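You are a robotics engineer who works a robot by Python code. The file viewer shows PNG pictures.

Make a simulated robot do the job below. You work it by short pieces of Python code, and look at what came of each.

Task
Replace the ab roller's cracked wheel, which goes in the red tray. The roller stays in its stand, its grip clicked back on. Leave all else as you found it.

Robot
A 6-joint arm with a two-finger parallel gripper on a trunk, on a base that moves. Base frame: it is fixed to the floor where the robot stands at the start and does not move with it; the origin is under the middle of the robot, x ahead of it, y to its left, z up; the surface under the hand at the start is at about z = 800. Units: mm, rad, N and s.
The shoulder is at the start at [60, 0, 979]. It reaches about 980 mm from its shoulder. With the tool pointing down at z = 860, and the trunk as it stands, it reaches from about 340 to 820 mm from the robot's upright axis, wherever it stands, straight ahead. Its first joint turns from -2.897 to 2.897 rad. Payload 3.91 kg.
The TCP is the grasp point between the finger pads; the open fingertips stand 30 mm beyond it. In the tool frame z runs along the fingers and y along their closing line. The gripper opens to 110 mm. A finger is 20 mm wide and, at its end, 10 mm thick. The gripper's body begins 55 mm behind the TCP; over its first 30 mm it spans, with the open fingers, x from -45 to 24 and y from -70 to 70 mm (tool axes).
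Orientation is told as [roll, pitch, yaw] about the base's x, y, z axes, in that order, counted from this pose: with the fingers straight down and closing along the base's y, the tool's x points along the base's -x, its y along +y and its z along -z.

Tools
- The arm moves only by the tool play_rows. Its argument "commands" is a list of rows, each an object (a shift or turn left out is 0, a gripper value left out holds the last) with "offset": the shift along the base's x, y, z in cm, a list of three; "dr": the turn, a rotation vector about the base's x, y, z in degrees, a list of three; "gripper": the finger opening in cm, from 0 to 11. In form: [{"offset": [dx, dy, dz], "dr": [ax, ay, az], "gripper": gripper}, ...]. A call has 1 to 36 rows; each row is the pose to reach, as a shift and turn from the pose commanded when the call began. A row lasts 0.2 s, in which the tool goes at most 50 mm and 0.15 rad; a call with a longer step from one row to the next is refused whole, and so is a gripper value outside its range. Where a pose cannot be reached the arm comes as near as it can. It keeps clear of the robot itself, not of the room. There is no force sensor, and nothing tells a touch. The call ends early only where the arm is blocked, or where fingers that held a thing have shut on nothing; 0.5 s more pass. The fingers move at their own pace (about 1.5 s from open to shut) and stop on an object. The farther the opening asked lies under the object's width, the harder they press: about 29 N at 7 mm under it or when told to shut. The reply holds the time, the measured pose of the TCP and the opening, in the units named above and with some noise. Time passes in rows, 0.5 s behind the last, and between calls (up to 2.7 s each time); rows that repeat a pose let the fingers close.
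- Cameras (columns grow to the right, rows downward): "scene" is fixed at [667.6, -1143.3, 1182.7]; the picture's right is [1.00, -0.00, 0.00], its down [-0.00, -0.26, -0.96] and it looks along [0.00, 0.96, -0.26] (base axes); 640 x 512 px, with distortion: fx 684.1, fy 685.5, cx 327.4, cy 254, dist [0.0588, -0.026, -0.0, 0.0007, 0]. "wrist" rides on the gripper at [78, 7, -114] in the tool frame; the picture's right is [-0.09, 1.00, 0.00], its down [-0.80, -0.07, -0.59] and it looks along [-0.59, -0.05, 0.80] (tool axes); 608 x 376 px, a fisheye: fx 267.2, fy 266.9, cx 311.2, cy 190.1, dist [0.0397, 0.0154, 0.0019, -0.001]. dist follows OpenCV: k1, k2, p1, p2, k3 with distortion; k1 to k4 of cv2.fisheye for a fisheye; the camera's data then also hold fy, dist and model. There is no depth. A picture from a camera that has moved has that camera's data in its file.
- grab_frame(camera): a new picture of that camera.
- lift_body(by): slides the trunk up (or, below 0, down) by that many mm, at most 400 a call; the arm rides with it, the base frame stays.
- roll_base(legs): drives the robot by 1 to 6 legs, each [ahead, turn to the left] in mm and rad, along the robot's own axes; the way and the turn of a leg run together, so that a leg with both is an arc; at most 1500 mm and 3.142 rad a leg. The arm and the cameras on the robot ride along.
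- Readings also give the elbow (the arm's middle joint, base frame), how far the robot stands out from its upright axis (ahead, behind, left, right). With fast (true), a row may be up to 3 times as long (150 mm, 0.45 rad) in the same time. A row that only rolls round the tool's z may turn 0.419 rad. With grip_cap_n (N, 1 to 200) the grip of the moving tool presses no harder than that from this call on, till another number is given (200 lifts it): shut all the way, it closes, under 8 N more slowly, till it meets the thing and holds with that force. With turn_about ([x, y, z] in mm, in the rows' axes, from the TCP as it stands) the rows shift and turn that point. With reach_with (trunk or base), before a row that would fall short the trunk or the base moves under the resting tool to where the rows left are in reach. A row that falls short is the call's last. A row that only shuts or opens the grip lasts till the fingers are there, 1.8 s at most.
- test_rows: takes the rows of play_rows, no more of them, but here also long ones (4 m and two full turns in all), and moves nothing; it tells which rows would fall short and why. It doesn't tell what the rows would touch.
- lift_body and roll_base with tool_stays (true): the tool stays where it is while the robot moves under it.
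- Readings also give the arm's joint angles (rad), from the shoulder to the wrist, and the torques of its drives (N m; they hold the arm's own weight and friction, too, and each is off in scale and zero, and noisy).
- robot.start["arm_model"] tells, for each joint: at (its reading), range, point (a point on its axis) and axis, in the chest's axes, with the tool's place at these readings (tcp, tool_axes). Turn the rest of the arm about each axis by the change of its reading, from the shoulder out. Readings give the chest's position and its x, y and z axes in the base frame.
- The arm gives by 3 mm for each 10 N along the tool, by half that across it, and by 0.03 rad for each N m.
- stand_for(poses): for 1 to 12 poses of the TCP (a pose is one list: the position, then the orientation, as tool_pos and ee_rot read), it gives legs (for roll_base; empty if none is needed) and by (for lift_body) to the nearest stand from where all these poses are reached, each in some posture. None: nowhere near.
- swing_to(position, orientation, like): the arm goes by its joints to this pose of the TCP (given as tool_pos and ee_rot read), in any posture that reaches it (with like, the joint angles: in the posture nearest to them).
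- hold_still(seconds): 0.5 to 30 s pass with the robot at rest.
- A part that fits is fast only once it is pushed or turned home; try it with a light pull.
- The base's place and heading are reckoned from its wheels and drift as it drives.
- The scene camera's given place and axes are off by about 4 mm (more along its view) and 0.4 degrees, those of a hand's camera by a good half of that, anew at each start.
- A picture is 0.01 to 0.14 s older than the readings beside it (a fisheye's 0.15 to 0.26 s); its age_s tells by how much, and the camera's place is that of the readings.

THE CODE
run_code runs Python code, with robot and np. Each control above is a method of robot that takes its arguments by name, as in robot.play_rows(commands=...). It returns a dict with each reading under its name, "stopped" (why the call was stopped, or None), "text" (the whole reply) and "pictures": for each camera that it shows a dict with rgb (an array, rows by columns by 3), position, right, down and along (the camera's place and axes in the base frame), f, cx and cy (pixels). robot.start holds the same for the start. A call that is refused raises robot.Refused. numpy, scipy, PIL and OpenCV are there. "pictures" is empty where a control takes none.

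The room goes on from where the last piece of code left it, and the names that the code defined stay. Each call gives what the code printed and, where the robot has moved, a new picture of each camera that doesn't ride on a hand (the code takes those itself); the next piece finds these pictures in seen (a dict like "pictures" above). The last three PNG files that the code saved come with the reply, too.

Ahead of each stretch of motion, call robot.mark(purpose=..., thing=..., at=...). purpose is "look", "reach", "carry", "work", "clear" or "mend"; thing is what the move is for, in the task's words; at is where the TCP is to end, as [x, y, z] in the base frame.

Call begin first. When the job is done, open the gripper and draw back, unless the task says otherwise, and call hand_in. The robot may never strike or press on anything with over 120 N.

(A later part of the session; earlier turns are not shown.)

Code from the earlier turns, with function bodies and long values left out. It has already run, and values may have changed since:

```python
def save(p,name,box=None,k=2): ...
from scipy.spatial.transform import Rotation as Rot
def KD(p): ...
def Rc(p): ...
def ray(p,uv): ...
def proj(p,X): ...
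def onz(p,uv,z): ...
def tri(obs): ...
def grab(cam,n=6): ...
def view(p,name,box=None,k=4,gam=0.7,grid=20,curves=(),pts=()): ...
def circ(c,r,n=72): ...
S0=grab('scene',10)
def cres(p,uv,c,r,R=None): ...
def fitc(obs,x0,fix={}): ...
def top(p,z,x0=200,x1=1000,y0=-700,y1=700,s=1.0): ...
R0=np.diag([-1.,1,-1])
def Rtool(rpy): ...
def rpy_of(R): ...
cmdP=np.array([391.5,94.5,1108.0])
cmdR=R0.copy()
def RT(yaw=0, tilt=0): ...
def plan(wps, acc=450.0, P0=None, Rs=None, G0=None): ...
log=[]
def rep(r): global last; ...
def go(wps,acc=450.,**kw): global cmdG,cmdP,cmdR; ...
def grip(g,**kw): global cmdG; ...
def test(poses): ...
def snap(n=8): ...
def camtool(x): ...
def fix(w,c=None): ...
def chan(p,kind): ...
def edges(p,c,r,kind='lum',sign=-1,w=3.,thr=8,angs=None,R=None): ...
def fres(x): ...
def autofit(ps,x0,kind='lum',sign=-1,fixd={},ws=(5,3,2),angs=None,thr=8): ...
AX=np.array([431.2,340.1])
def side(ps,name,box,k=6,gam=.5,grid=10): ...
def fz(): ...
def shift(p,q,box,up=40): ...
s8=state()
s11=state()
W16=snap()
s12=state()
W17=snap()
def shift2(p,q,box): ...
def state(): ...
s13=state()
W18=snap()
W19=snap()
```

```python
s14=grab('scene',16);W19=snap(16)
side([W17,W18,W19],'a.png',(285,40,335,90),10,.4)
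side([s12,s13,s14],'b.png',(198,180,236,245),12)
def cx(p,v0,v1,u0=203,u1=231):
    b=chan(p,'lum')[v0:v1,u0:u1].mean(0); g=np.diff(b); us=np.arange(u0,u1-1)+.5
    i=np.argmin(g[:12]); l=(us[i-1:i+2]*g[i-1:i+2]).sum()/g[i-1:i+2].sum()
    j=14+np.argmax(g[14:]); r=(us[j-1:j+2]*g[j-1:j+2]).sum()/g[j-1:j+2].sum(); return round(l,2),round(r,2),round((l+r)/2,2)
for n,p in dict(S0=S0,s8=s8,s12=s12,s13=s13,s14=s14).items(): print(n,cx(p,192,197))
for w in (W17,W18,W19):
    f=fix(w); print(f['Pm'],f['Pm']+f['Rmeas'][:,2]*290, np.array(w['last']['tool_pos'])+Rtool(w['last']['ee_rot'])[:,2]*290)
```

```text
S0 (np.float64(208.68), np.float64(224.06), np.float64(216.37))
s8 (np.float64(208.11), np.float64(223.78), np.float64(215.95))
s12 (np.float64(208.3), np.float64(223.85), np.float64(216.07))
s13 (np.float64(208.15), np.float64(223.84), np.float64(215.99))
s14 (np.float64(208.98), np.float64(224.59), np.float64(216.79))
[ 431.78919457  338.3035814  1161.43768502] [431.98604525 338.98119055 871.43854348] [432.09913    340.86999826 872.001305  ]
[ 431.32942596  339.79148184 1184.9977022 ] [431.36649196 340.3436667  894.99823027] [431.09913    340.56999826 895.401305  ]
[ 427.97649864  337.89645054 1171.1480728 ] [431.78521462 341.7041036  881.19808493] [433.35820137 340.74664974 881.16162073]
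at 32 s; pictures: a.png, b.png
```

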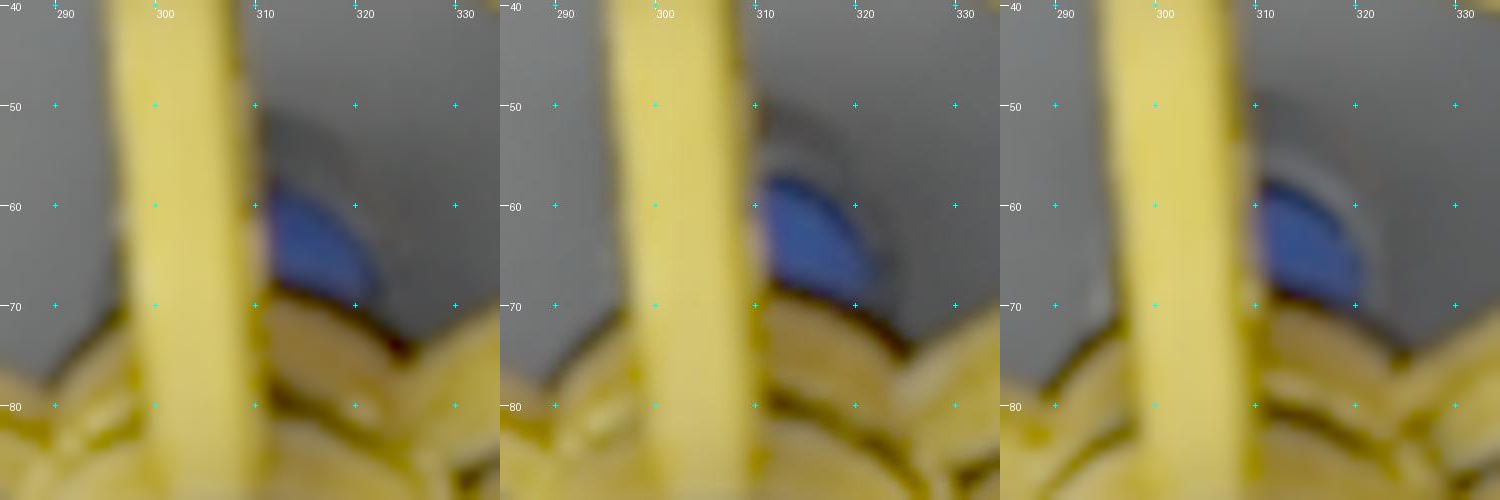

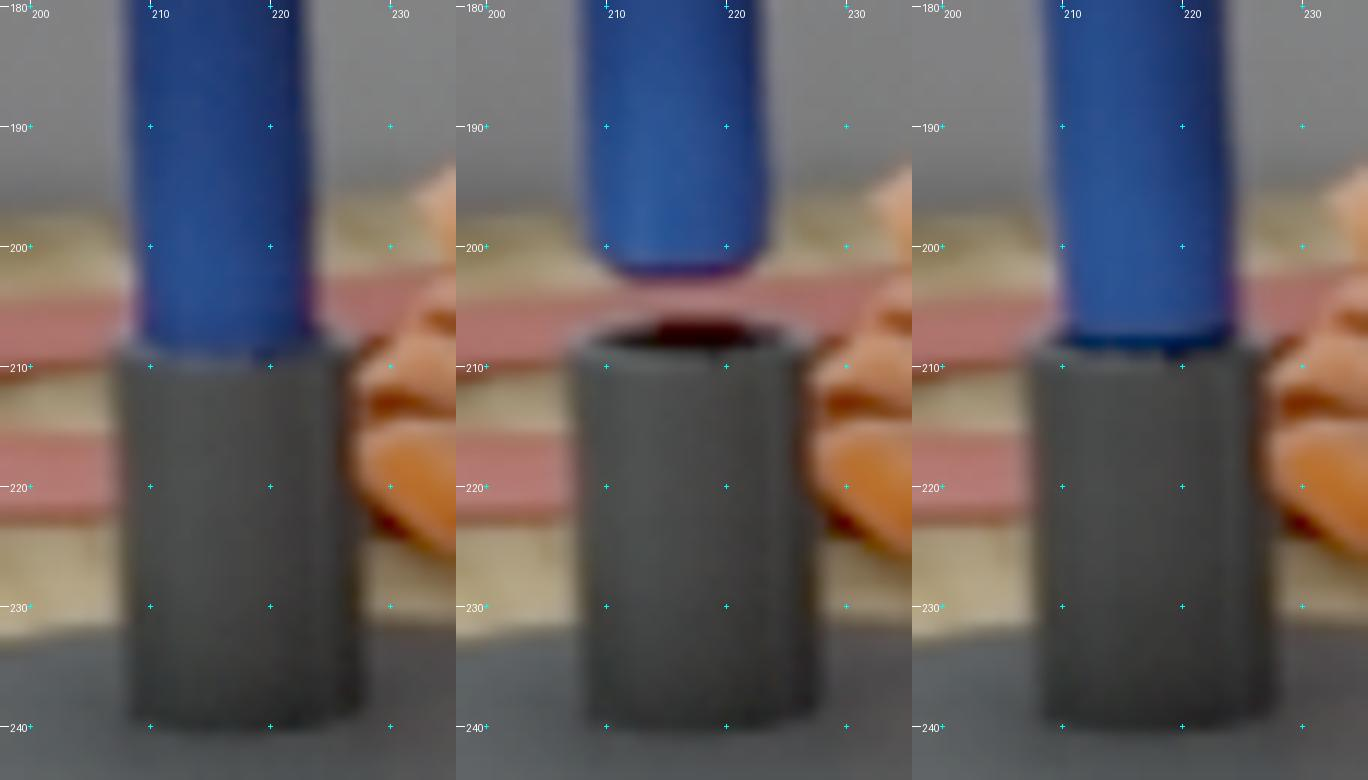

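```python
robot.mark(purpose='mend',thing="ab roller",at=[431.3,339.5,1176])
go([dict(p=(431.3,339.5,1176),v=50)]);s15=state();s15=grab('scene',12);print(cx(s15,192,197))
W20=snap(12)
side([W17,W19,W20],'a.png',(285,40,335,90),10,.4)
side([s12,s14,s15],'b.png',(198,180,236,245),12)
```

```text
t 33.3 stop None pos [431.7, 341.3, 1176.4] cmd [ 431.3  339.5 1176. ] rot [-0.001, 0.001, 0.0] open 32.9 tq [0.25, -13.99, -0.12, -8.98, 0.06, 0.14, -0.03] chest [0.5, 0.8, 979.7]
   pull N (6.4, 5.7) {'stand': 0.1, 'low': 76.3, 'top': 77.9}
(np.float64(208.66), np.float64(224.14), np.float64(216.4))
at 33 s; pictures: scene, a.png, b.png
```

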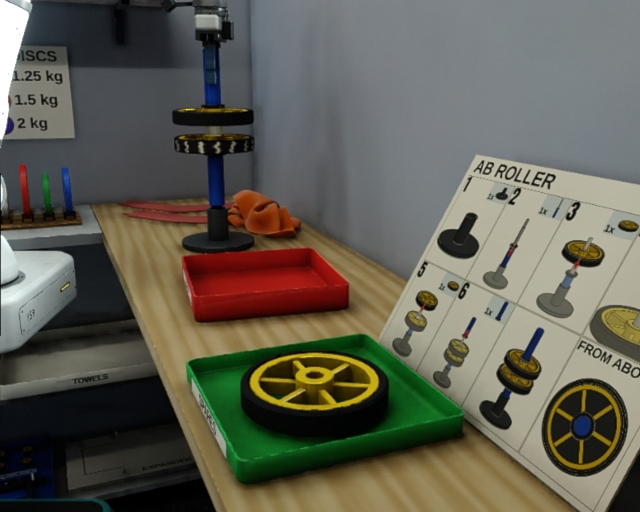

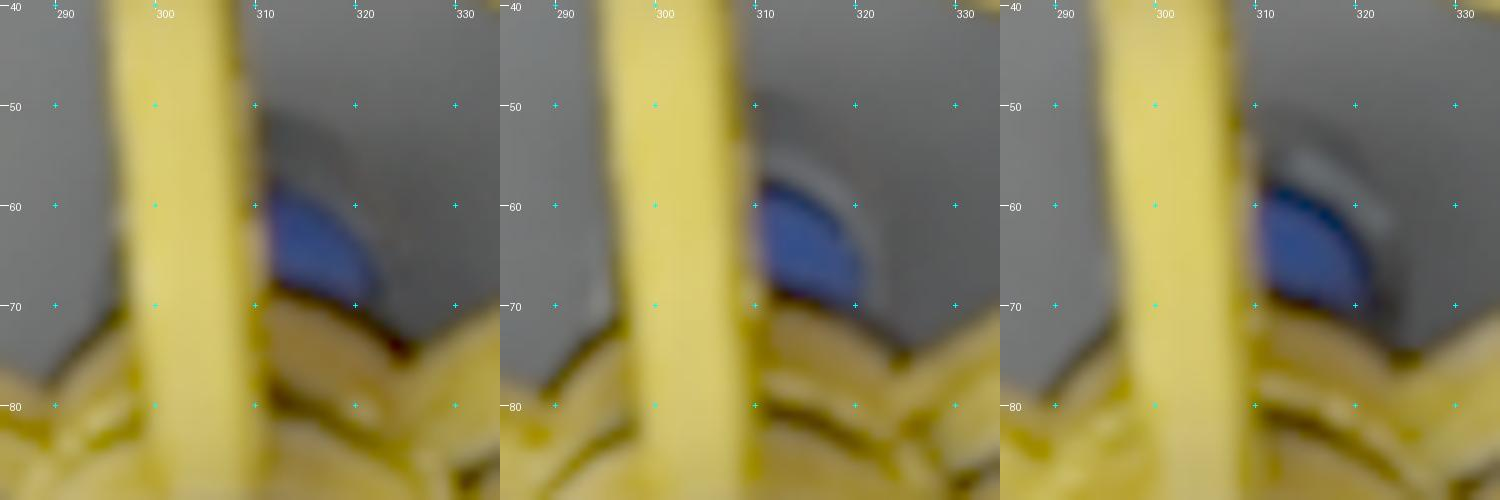

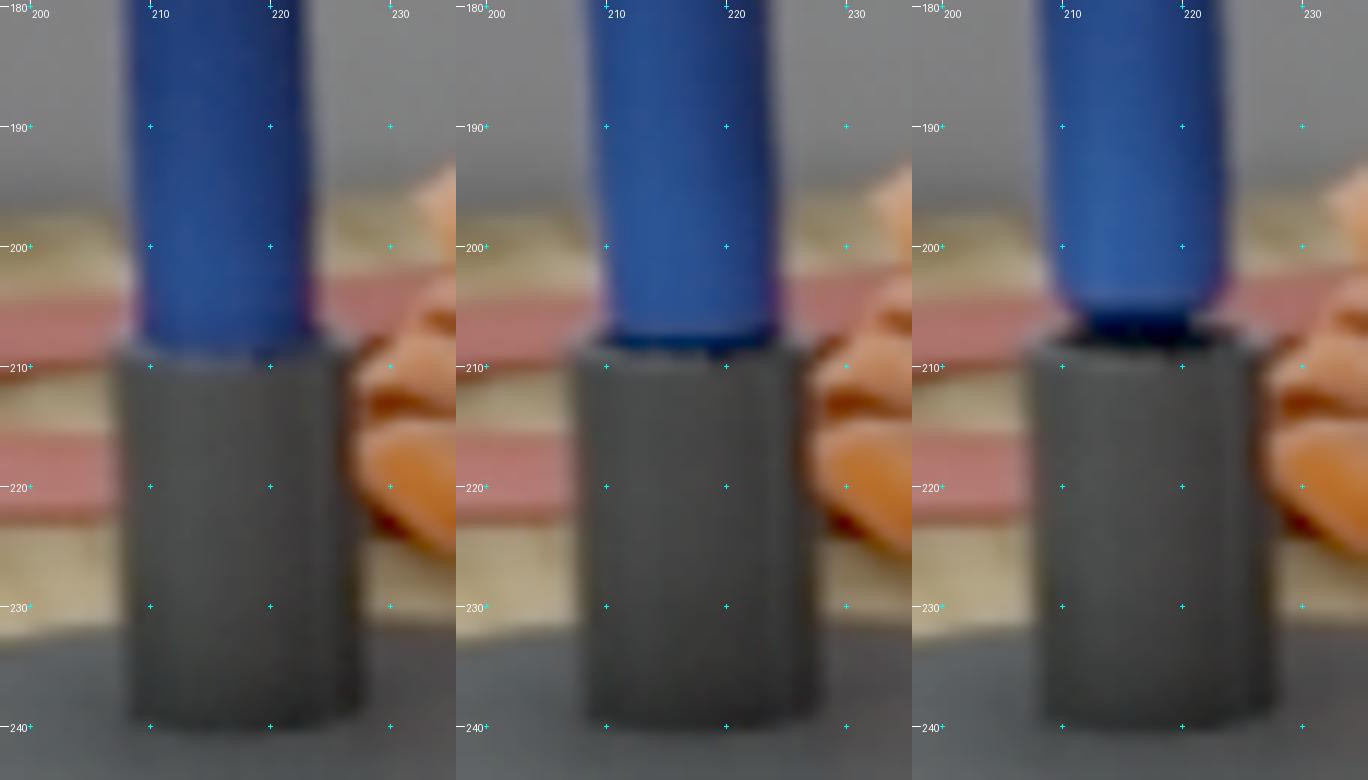

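```python
robot.mark(purpose='mend',thing="ab roller",at=[431.0,340.3,1164])
go([dict(p=(431.0,340.3,1174),v=10),dict(p=(431.0,340.3,1164),v=12)]);s16=state();s16=grab('scene',12);print(cx(s16,192,197))
W21=snap(12)
side([W17,W20,W21],'a.png',(285,40,335,90),10,.4)
side([s12,s15,s16],'b.png',(198,180,236,245),12)
```

```text
t 34.9 stop None pos [430.6, 340.2, 1163.5] cmd [ 431.   340.3 1164. ] rot [-0.001, 0.001, 0.0] open 32.9 tq [-0.17, -13.69, -0.13, -9.08, 0.03, 0.06, 0.02] chest [0.5, 0.8, 979.9]
   pull N (5.8, 6.0) {'stand': 0.2, 'low': 63.5, 'top': 64.8}
(np.float64(208.68), np.float64(224.11), np.float64(216.4))
at 35 s; pictures: scene, a.png, b.png
```

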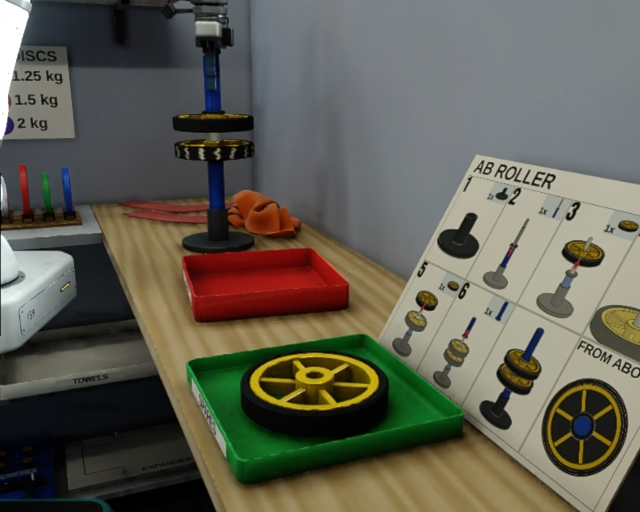

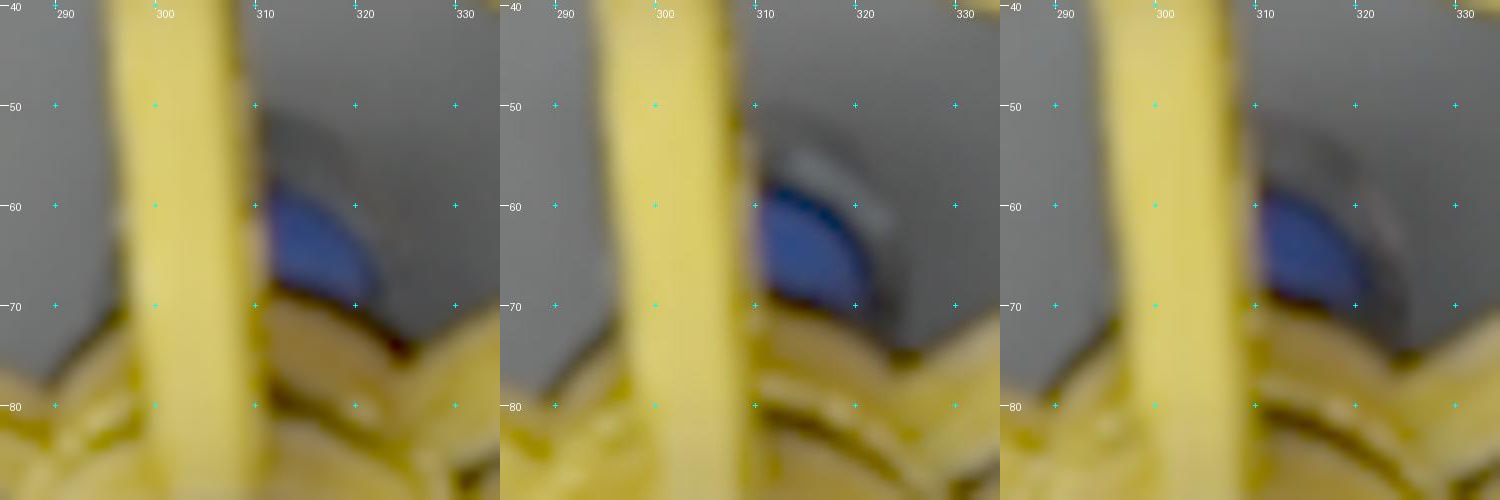

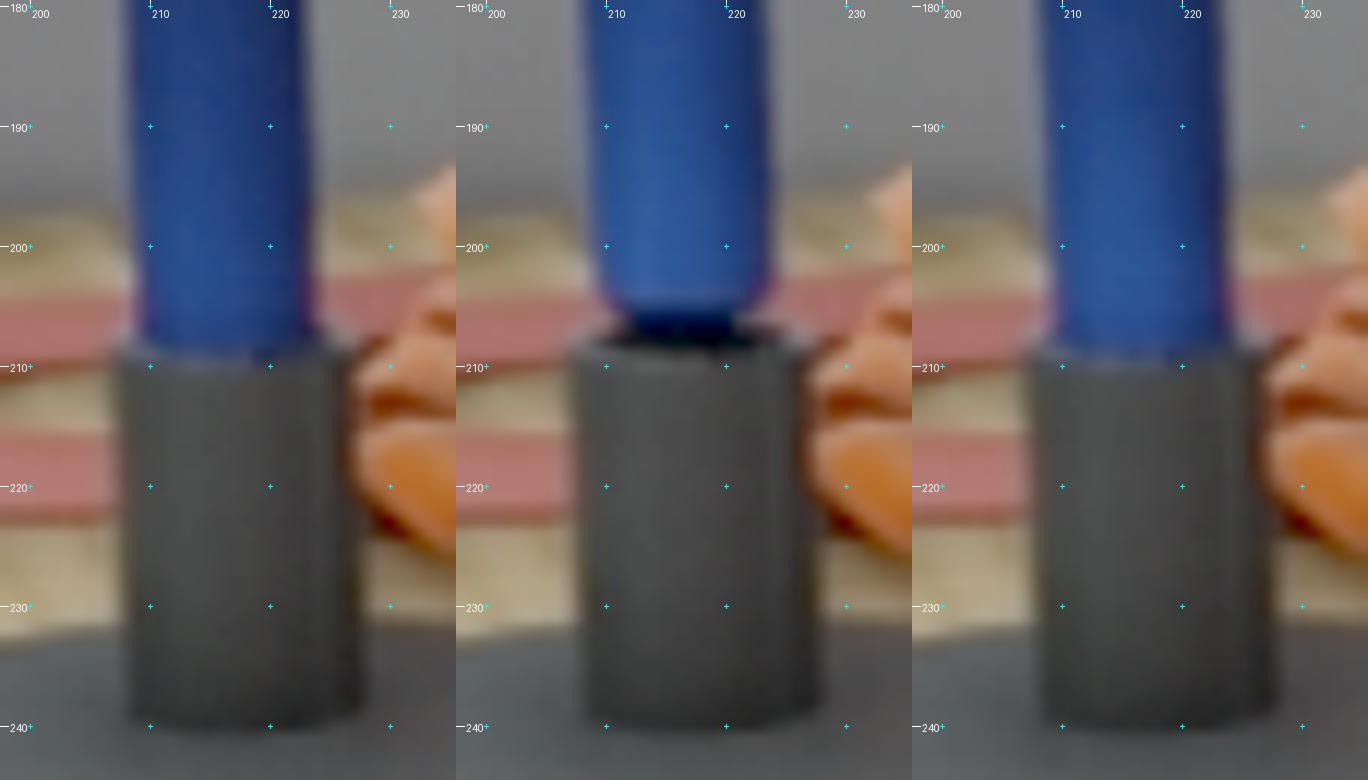

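```python
robot.mark(purpose='mend',thing="ab roller",at=[*AX,1100])
go([dict(p=(*AX,1135),v=40)]);state()
if fz()[0]>0:
    go([dict(p=(*AX,1099),v=35)]);s17=state()
W22=snap()
side([W21,W22],'a.png',(230,20,390,240),3.5,.5)
```

```text
t 36.3 stop None pos [430.2, 340.9, 1134.3] cmd [ 431.2  340.1 1135. ] rot [-0.001, 0.001, 0.0] open 32.9 tq [-0.29, -13.48, -0.08, -9.13, -0.04, 0.07, 0.02] chest [0.5, 0.8, 979.9]
   pull N (5.4, 6.1) {'stand': 0.2, 'low': 33.4, 'top': 33.5}
t 37.7 stop None pos [429.9, 339.6, 1101.8] cmd [ 431.2  340.1 1099. ] rot [0.002, -0.002, 0.0] open 32.9 tq [-0.33, -11.18, 0.01, -6.61, 0.19, 0.36, -0.03] chest [-0.0, 0.4, 980.1]
   pull N (0.9, -0.7) {'stand': 0.2, 'low': -0.1, 'top': 0.1}
at 38 s; pictures: scene, a.png
```

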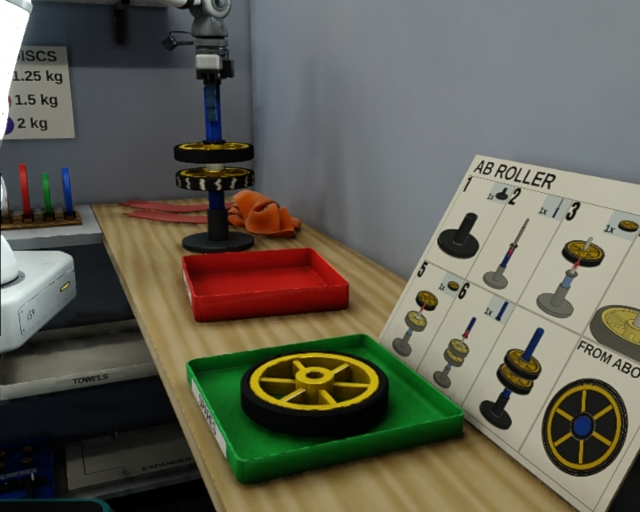

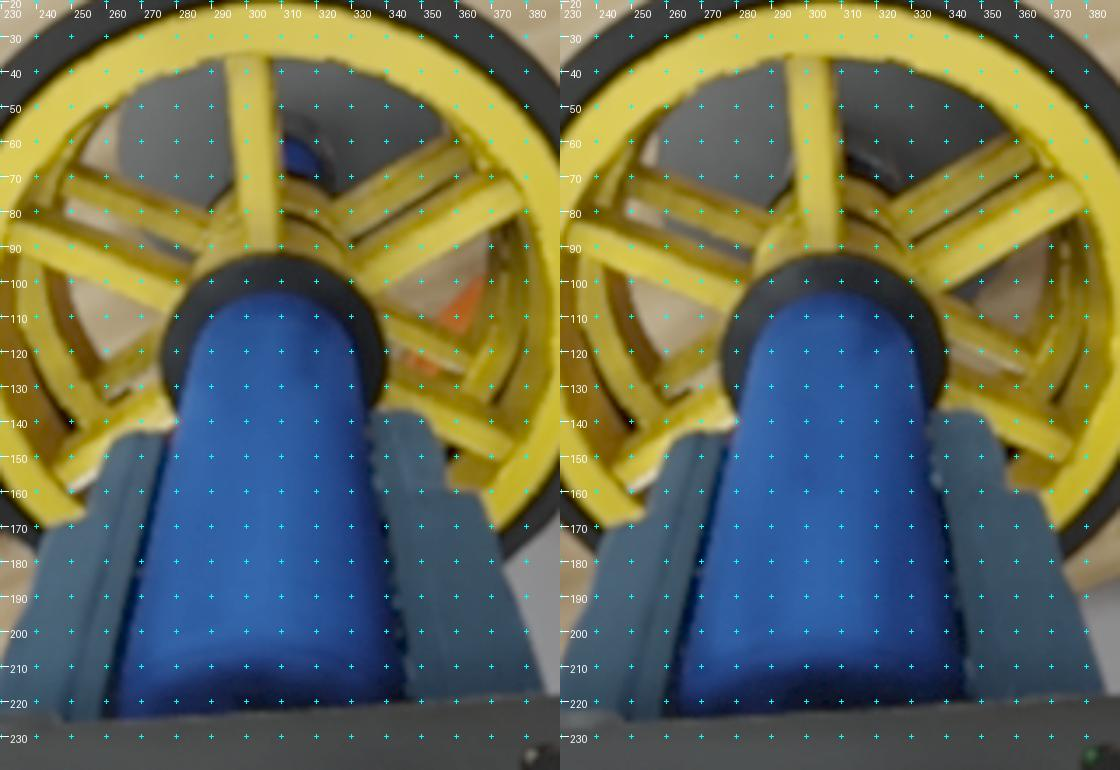

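```python
robot.mark(purpose='mend',thing="ab roller",at=[*AX,1101])
go([dict(p=(AX[0]+2.8,AX[1]+2.0,1076),v=35)]);s18=state()
rep(robot.hold_still(seconds=0.5))
z=last['tool_pos'][2]
go([dict(p=(*AX,z),v=50),dict(p=(*AX,z+5),v=15)]);s19=state()
W23=snap()
side([W22,W23],'a.png',(230,20,390,240),3.5,.5)
```

```text
t 38.8 stop None pos [432.7, 341.0, 1100.2] cmd [ 434.   342.1 1076. ] rot [0.001, -0.006, -0.005] open 33.2 tq [-0.36, 5.21, -0.02, 6.36, 0.16, -0.86, -0.08] chest [-3.4, -1.5, 979.9]
   pull N (-31.6, -35.8) {'stand': 0.2, 'low': -0.1, 'top': 0.1}
t 39.3 stop None pos [433.0, 341.1, 1100.1] cmd [ 434.   342.1 1076. ] rot [0.001, -0.004, -0.003] open 32.9 tq [-0.29, 5.07, -0.05, 6.39, 0.19, -0.98, -0.06] chest [-3.2, -1.3, 979.5]
t 40.7 stop None pos [432.1, 340.4, 1106.2] cmd [ 431.2  340.1 1105.1] rot [0.001, -0.004, -0.001] open 32.9 tq [-0.18, -13.93, -0.08, -8.76, 0.16, 0.24, 0.0] chest [0.6, -0.4, 980.0]
   pull N (6.3, 5.1) {'stand': 0.1, 'low': 4.5, 'top': 4.7}
at 41 s; pictures: scene, a.png
```

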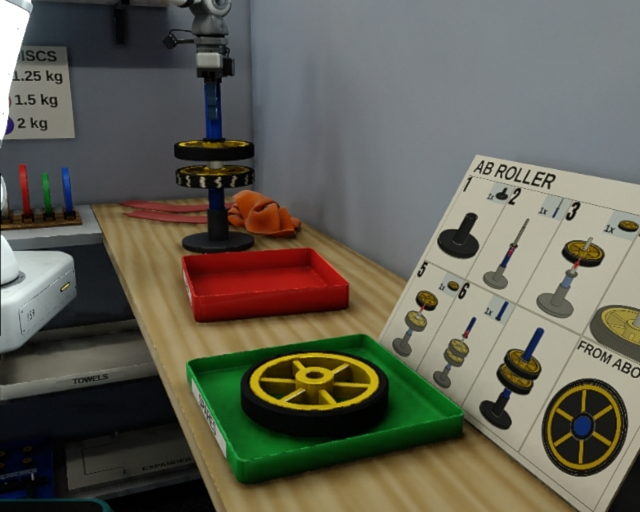

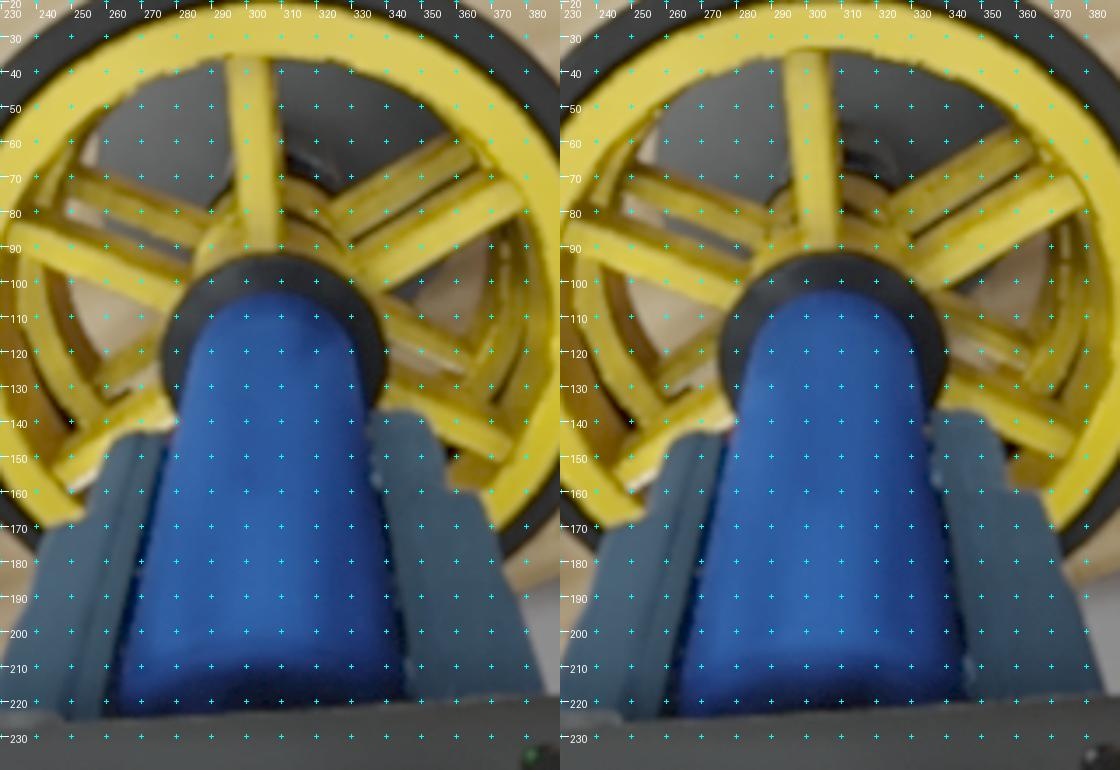

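```python
robot.mark(purpose='mend',thing="ab roller",at=[*AX,1100])
def pressp(d,z0): return (AX[0]+.075*d,AX[1]+.058*d,z0-d)
try:
    go([dict(p=(*AX,1100),v=30),dict(p=pressp(40,1100),v=35)])
finally:
    s20=state();W24=snap()
    side([W23,W24],'a.png',(230,20,390,240),3.5,.5)
```

```text
t 42.4 stop stopped in row 7: the arm was blocked; the commanded pose is now the measured one pos [433.7, 341.5, 1100.5] cmd [ 434.2  342.4 1060. ] rot [-0.002, 0.002, 0.0] open 32.9 tq [-0.6, -11.44, -0.12, -7.87, 0.05, -0.08, 0.03] chest [-0.3, -0.0, 977.9]
time: 42.4
tool_pos: [433.7, 341.5, 1100.5]
ee_rot: [-0.002, 0.002, 0.0]
opening: 32.9
joint angles: [-0.74, 0.26, 0.0, 1.545, 0.0, 1.34, 0.74]
joint torques: [-0.6, -11.44, -0.12, -7.87, 0.05, -0.08, 0.03]
elbow: [163.6, 94.1, 1354.8]
joints allow a turn about the tool's z of: [2.269, -3.665]
trunk travel left (down, up): [-405.0, 205.0]
robot x, y, heading: [0.8, 1.0, -0.002]
stands out: [490.0, 260.0, 398.0, 263.0]
chest position: [-0.3, -0.0, 977.9]
chest axes: [[1.0, 0.0, 0.0003], [0.0, 1.0, 0.0005], [-0.0003, -0.0005, 1.0]]
stopped in row 7: the arm was blocked; the commanded pose is now the measured one
   pull N (1.4, 2.7) {'stand': 0.1, 'low': 0.6, 'top': 0.4}
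Traceback (most recent call last):
  File "code29", line 5, in <module>
    go([dict(p=(*AX,1100),v=30),dict(p=pressp(40,1100),v=35)])
    ~~^^^^^^^^^^^^^^^^^^^^^^^^^^^^^^^^^^^^^^^^^^^^^^^^^^^^^^^^
  File "code6", line 43, in go
    if r['stopped']: print(r['text']); raise RuntimeError('stopped')
                                       ^^^^^^^^^^^^^^^^^^^^^^^^^^^^^
RuntimeError: stopped
at 43 s; pictures: scene, a.png
```

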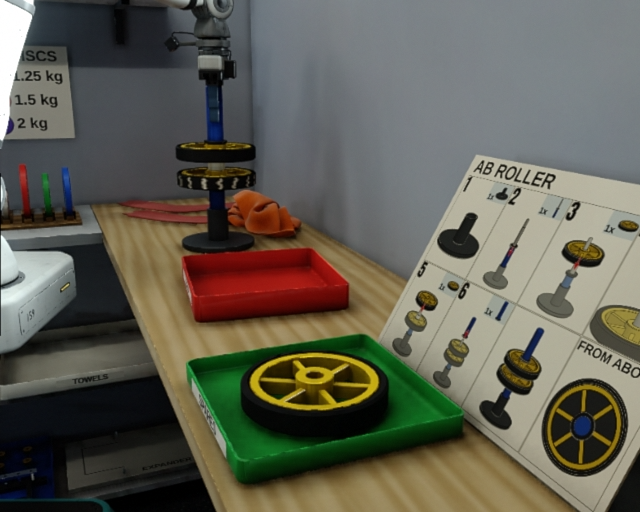

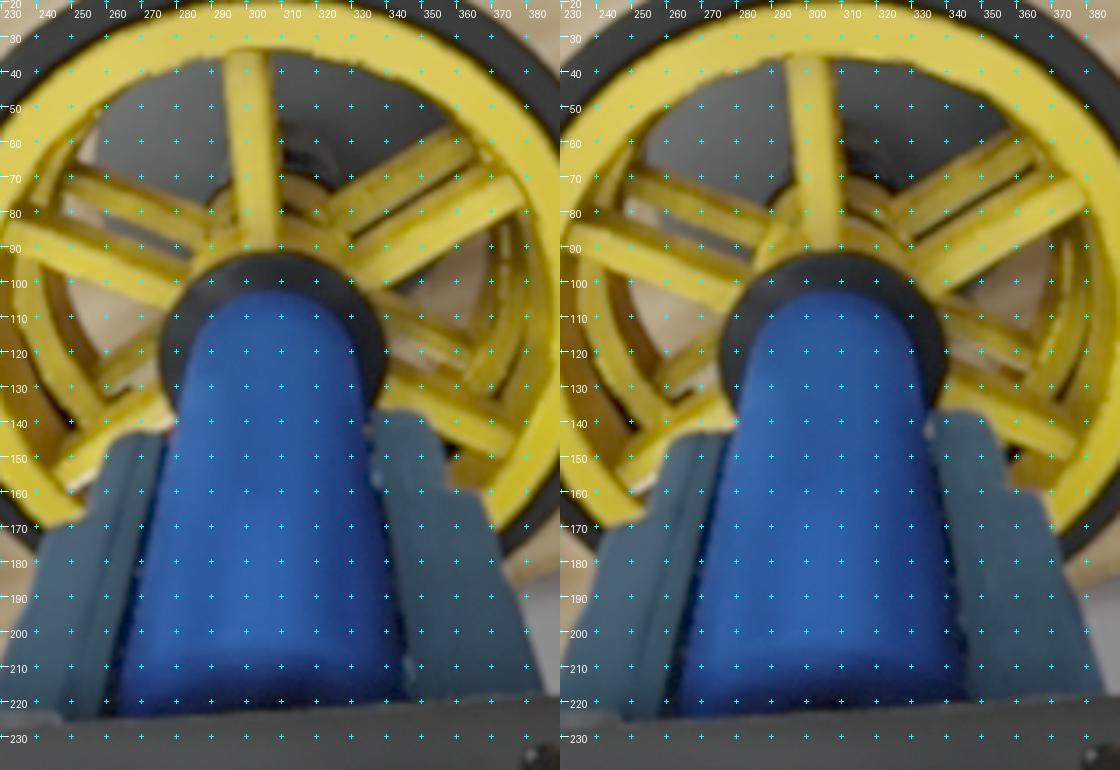

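```python
def resync():
    global cmdP,cmdR
    f=fix(grab('wrist',1))
    cmdP=(np.array(last['tool_pos'])+f['Pm'])/2; cmdR=Rtool(last['ee_rot']); print('resync',cmdP,f['Pm'])
resync()
robot.mark(purpose='mend',thing="ab roller",at=[*AX,1106])
go([dict(p=(*AX,1106),R=R0,v=12)]);s21=state()
```

```text
resync [ 434.88965124  341.9504576  1100.71657864] [ 436.07930247  342.4009152  1100.93315728]
t 43.8 stop None pos [431.3, 340.8, 1102.8] cmd [ 431.2  340.1 1106. ] rot [0.001, -0.003, 0.001] open 32.9 tq [-0.05, -13.79, -0.02, -8.61, 0.16, 0.24, -0.01] chest [0.8, 1.0, 979.2]
   pull N (6.0, 4.7) {'stand': 0.1, 'low': 3.2, 'top': 3.0}
at 44 s; pictures: scene
```

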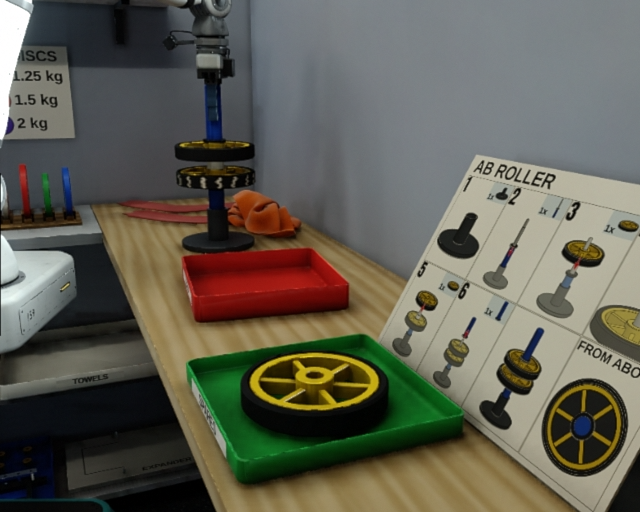

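```python
tg=np.array([.67,-.74])
robot.mark(purpose='work',thing="ab roller's grip",at=[*(AX+6*tg),1103])
go([dict(p=(*(AX+6*tg),1103),v=15)]);s22=state()
print([shift(S0,s22,b) for b in [(180,226,228,249),(172,165,230,188),(170,144,256,160)]])
```

```text
t 44.8 stop None pos [434.6, 337.8, 1101.6] cmd [ 435.2  335.7 1103. ] rot [0.012, 0.007, -0.003] open 32.9 tq [0.34, -13.48, -0.08, -8.47, -0.64, -0.03, 0.01] chest [0.7, 1.2, 979.3]
   pull N (5.4, 4.3) {'stand': 0.1, 'low': -0.2, 'top': -0.4}
[array([ 0.05, -0.07]), array([1.24, 0.09]), array([0.75, 0.19])]
at 45 s; pictures: scene
```

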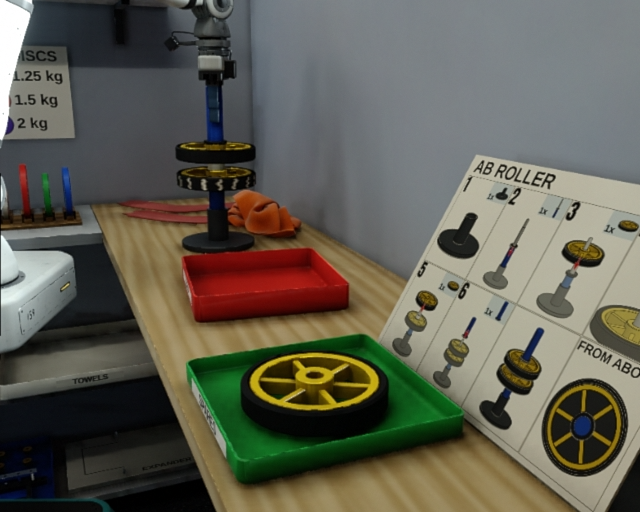

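```python
am=robot.start['arm_model']
def jac(q):
    T=np.eye(4);J=[];pts=[];axs=[]
    for i in range(7):
        a=np.array(am['axis'][i]);p=np.array(am['point'][i])
        if np.linalg.norm(a)<.5: continue
        pts.append(T[:3,:3]@p+T[:3,3]);axs.append(T[:3,:3]@a)
        Rj=Rot.from_rotvec(a*(q[i]-am['at'][i])).as_matrix();M=np.eye(4);M[:3,:3]=Rj;M[:3,3]=p-Rj@p;T=T@M
    tcp=T[:3,:3]@np.array(am['tcp'])+T[:3,3]
    return np.array([np.r_[np.cross(a,tcp-p)/1000,a] for a,p in zip(axs,pts)]).T,tcp
tq0=np.array([0.03,-10.8,-0.08,-6.8,0.04,0.02,-0.01])
def wrench(r=None,t0=None):
    r=last if r is None else r; t0=tq0 if t0 is None else np.array(t0)
    J,_=jac(r['joint angles']); d=np.delete(np.array(r['joint torques'])-t0,2)
    return np.linalg.solve(J.T,d).round(2)   # what the tool exerts
for r in log[-8:]: print(r['time'],wrench(r))
robot.mark(purpose='work',thing="ab roller's grip",at=[*(AX+12*tg),1103])
go([dict(p=(*(AX+12*tg),1103),v=15)]);s23=state();print(wrench())
print([shift(S0,s23,b) for b in [(180,226,228,249),(172,165,230,188),(170,144,256,160)]])
```

```text
36.3 [ 0.45  1.36  6.34 -0.38  0.07 -0.03]
37.7 [-1.41 -0.38  0.59 -0.04  0.07  0.02]
38.8 [ -5.01  -3.72 -37.24   1.46  -1.6    0.07]
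39.3 [ -5.36  -4.18 -37.57   1.65  -1.74   0.05]
40.7 [-1.01 -0.33  6.03  0.01  0.04 -0.01]
42.4 [ 0.6   2.33  2.36 -0.41  0.05 -0.04]
43.8 [-0.93 -0.64  5.65  0.07  0.06  0.  ]
44.8 [-0.41 -1.13  4.55 -0.28 -0.59 -0.03]
t 45.7 stop None pos [438.3, 334.1, 1102.7] cmd [ 439.2  331.2 1103. ] rot [0.023, 0.015, -0.002] open 33.0 tq [3.11, -12.76, -0.16, -8.58, -2.32, 0.17, -0.06] chest [0.9, 1.4, 979.3]
   pull N (4.0, 4.6) {'stand': 0.2, 'low': -1.1, 'top': -1.0}
[ 5.07 -3.83  5.1  -1.18 -0.43  0.06]
[array([ 0.02, -0.08]), array([1.57, 0.53]), array([1.37, 0.46])]
at 46 s; pictures: scene
```

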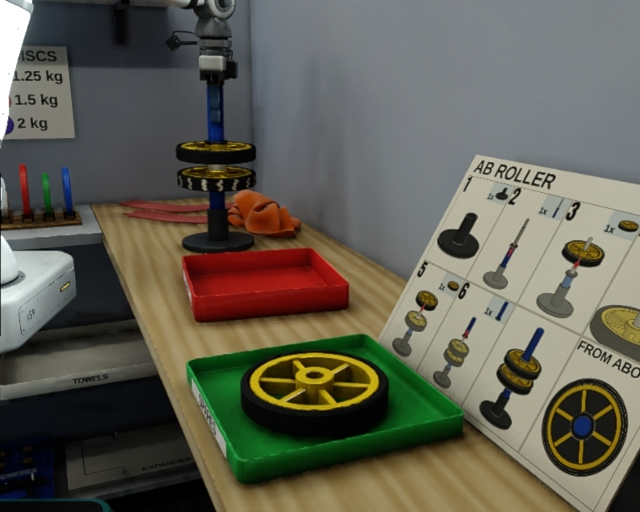

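```python
robot.mark(purpose='work',thing="ab roller's grip",at=[*(AX+13*tg),1113])
go([dict(p=(*(AX+13*tg),1113),v=25)]);s24=state();print(wrench())
print([shift(S0,s24,b) for b in [(180,226,228,249),(172,165,230,188),(170,144,256,160)]])
W25=snap()
side([W24,W25],'a.png',(230,20,390,240),3.5,.5)
side([s23,s24],'b.png',(170,60,260,260),5)
```

```text
t 46.7 stop None pos [437.6, 332.8, 1113.0] cmd [ 439.9  330.5 1113. ] rot [0.02, 0.003, -0.001] open 33.0 tq [2.46, -12.32, -0.05, -7.19, -1.87, 0.33, 0.02] chest [0.9, 1.2, 979.3]
   pull N (3.1, 0.9) {'stand': 0.2, 'low': -1.2, 'top': -1.0}
[ 1.44 -5.05  2.16 -0.66 -0.76 -0.04]
[array([-0.01, -0.09]), array([1.62, 0.55]), array([1.73, 0.5 ])]
at 47 s; pictures: scene, a.png, b.png
```

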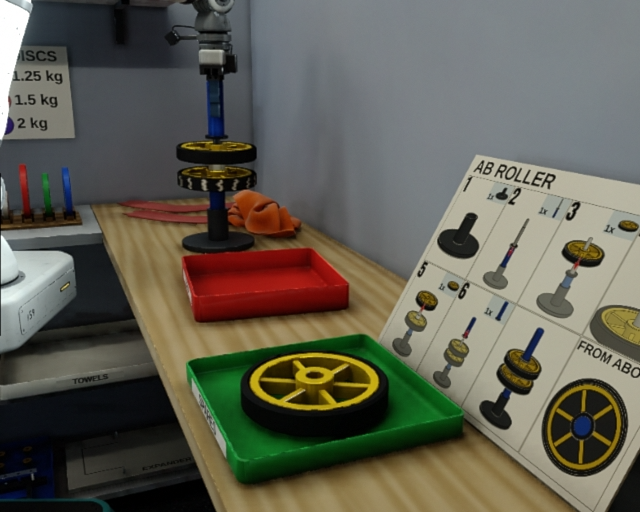

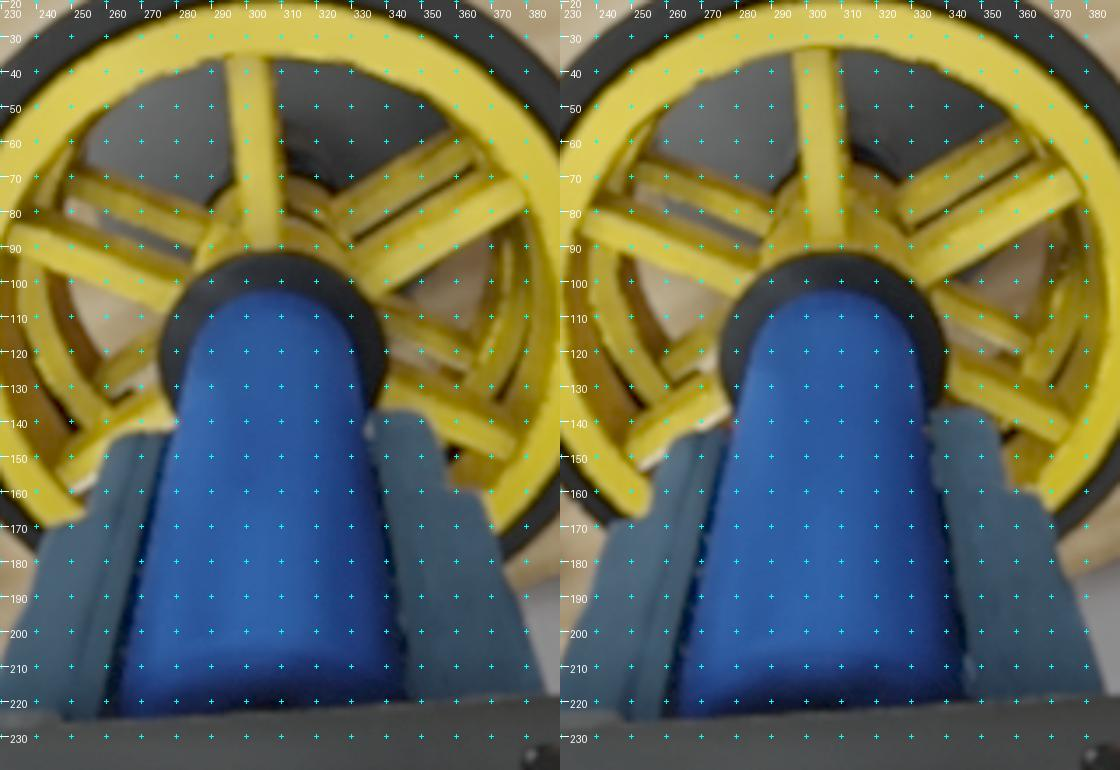

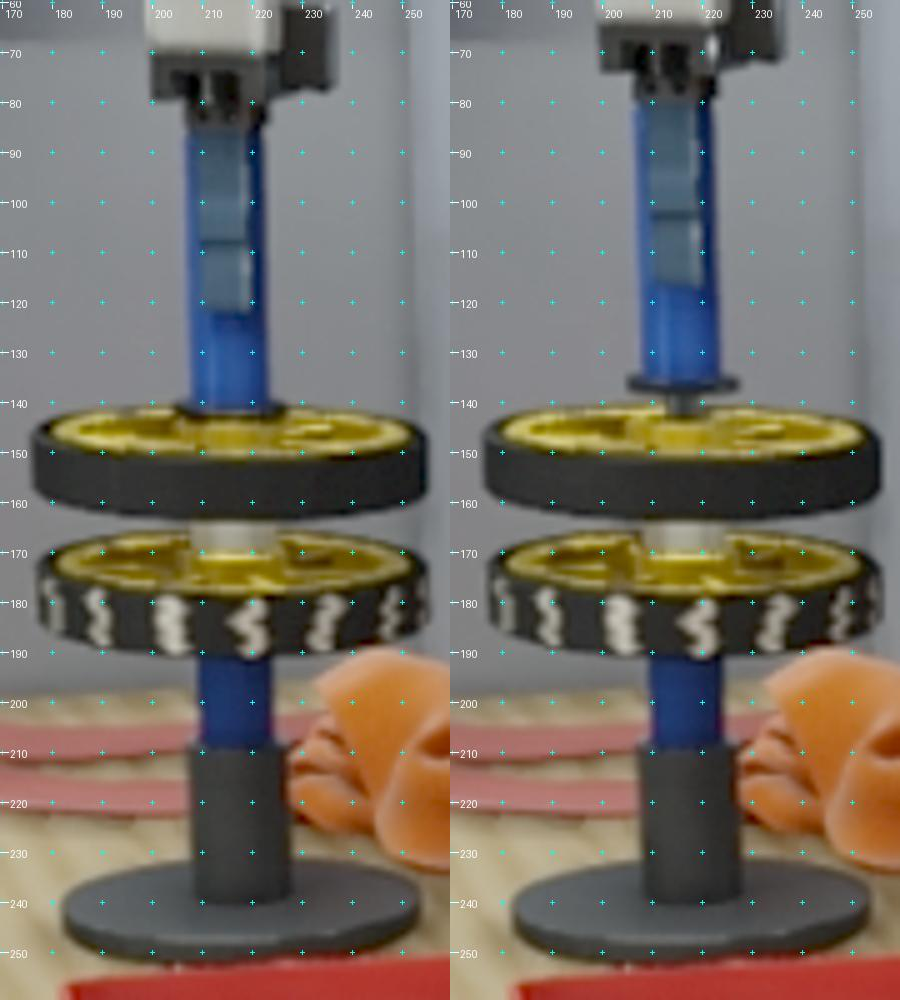

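```python
robot.mark(purpose='work',thing="ab roller's grip",at=[*AX,1166])
go([dict(p=(*(AX+1*tg),1130),v=150,b=8),dict(p=(*AX,1166),v=200)],acc=700);s25=state();print(wrench())
print([shift(S0,s25,b) for b in [(180,226,228,249),(172,165,230,188),(170,144,256,160)]])
W26=snap()
side([W25,W26],'a.png',(230,20,390,240),3.5,.5)
side([s24,s25],'b.png',(170,40,260,200),7)
```

```text
t 47.7 stop None pos [429.7, 340.7, 1163.2] cmd [ 431.2  340.1 1166. ] rot [0.002, -0.004, -0.001] open 33.0 tq [-0.34, -11.32, -0.06, -7.05, 0.08, 0.02, 0.01] chest [-0.1, 1.7, 978.9]
   pull N (1.1, 0.5) {'stand': 0.2, 'low': 0.1, 'top': 0.1}
[-0.88  0.24  0.66 -0.02 -0.15 -0.02]
[array([ 0.05, -0.08]), array([ 0.24, -0.05]), array([-0.38, -0.04])]
at 48 s; pictures: scene, a.png, b.png
```

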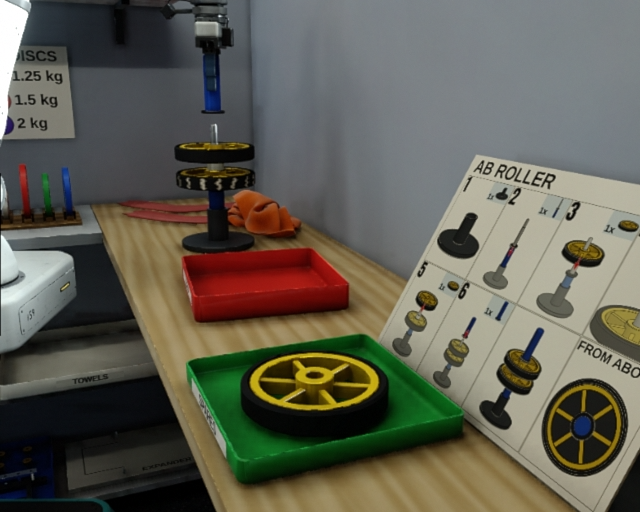

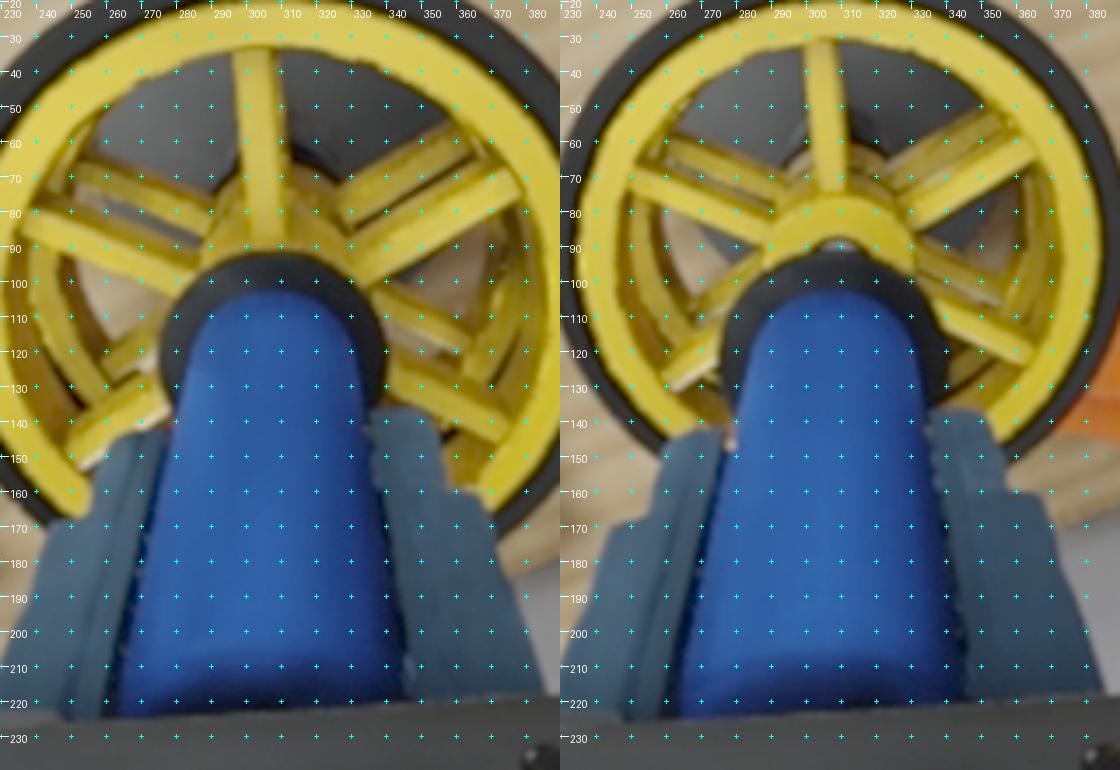

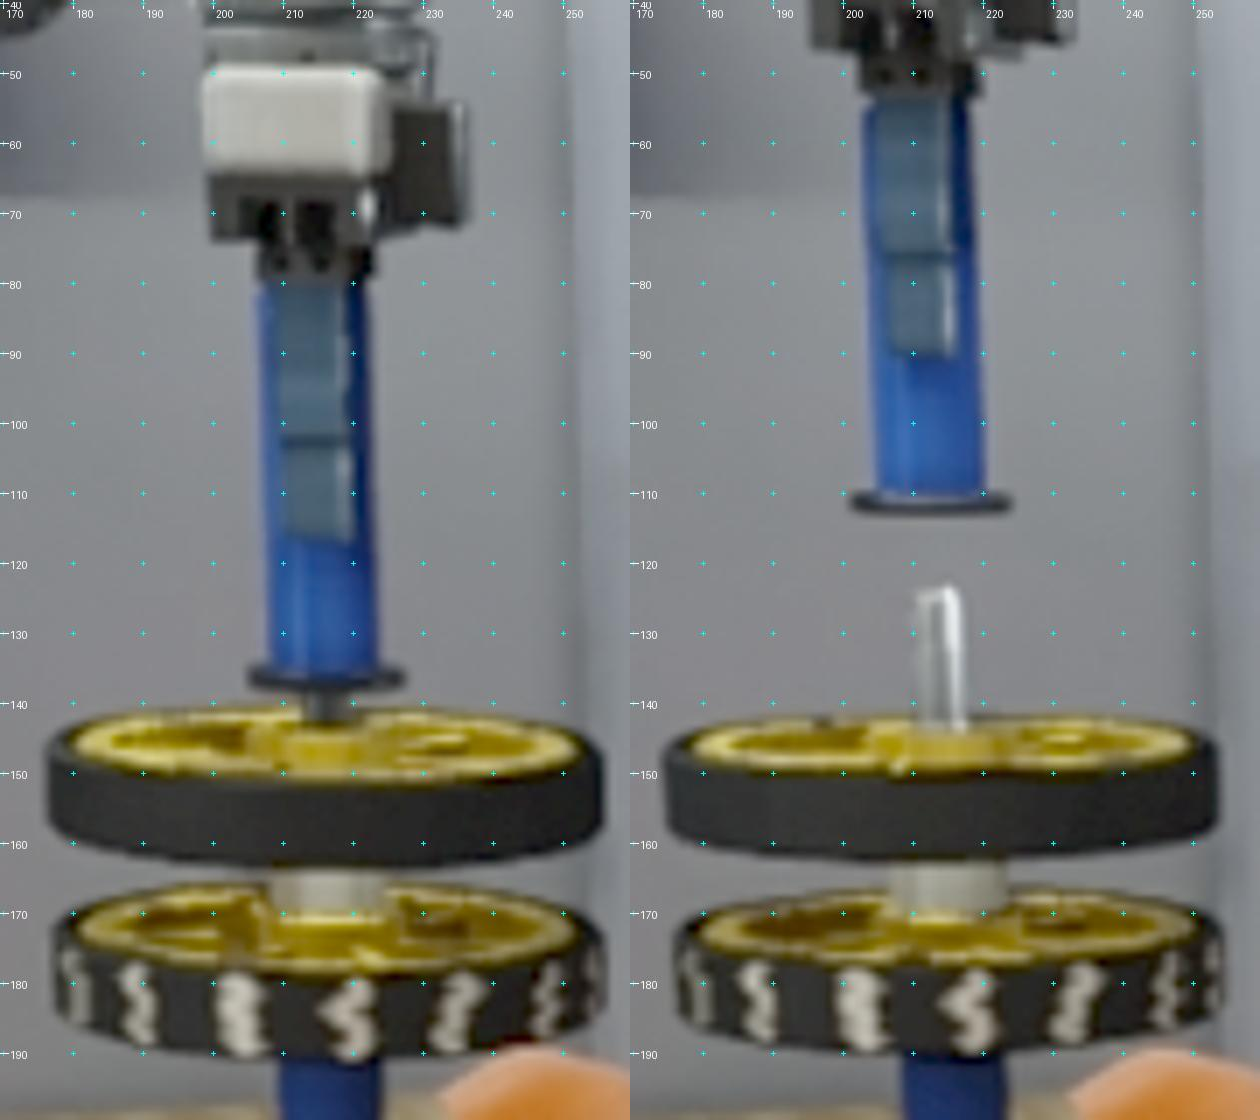

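```python
print(fix(W26)['Pm'],rpy_of(fix(W26)['Rmeas']))
cmdP=cmdP+0.8*((fix(W26)['Pm']+np.array(last['tool_pos']))/2-cmdP); print(cmdP)
GP=np.array([345.,165.])
robot.mark(purpose='carry',thing="ab roller's grip",at=[*GP,879])
go([dict(p=(*GP,1160),b=70),dict(p=(*GP,900),v=200),dict(p=(*GP,884),v=40)]);print(wrench())
W27=snap();s26=grab('scene')
view(W27,'a.png',k=2,grid=40);view(s26,'b.png',(110,180,210,290),8,grid=10)
```

```text
[ 431.39173386  338.90953834 1164.71789824] [ 0.00179224 -0.00423581  0.00134278]
[ 430.67669354  339.86381533 1164.36715929]
t 51.1 stop None pos [344.7, 165.6, 883.4] cmd [345. 165. 884.] rot [0.002, -0.004, -0.001] open 33.0 tq [-0.42, -7.71, -0.2, -4.45, 0.05, -0.04, 0.02] chest [-0.2, 1.7, 978.9]
[-0.98  1.12 -9.69 -0.22 -0.27 -0.03]
at 51 s; pictures: scene, a.png, b.png
```

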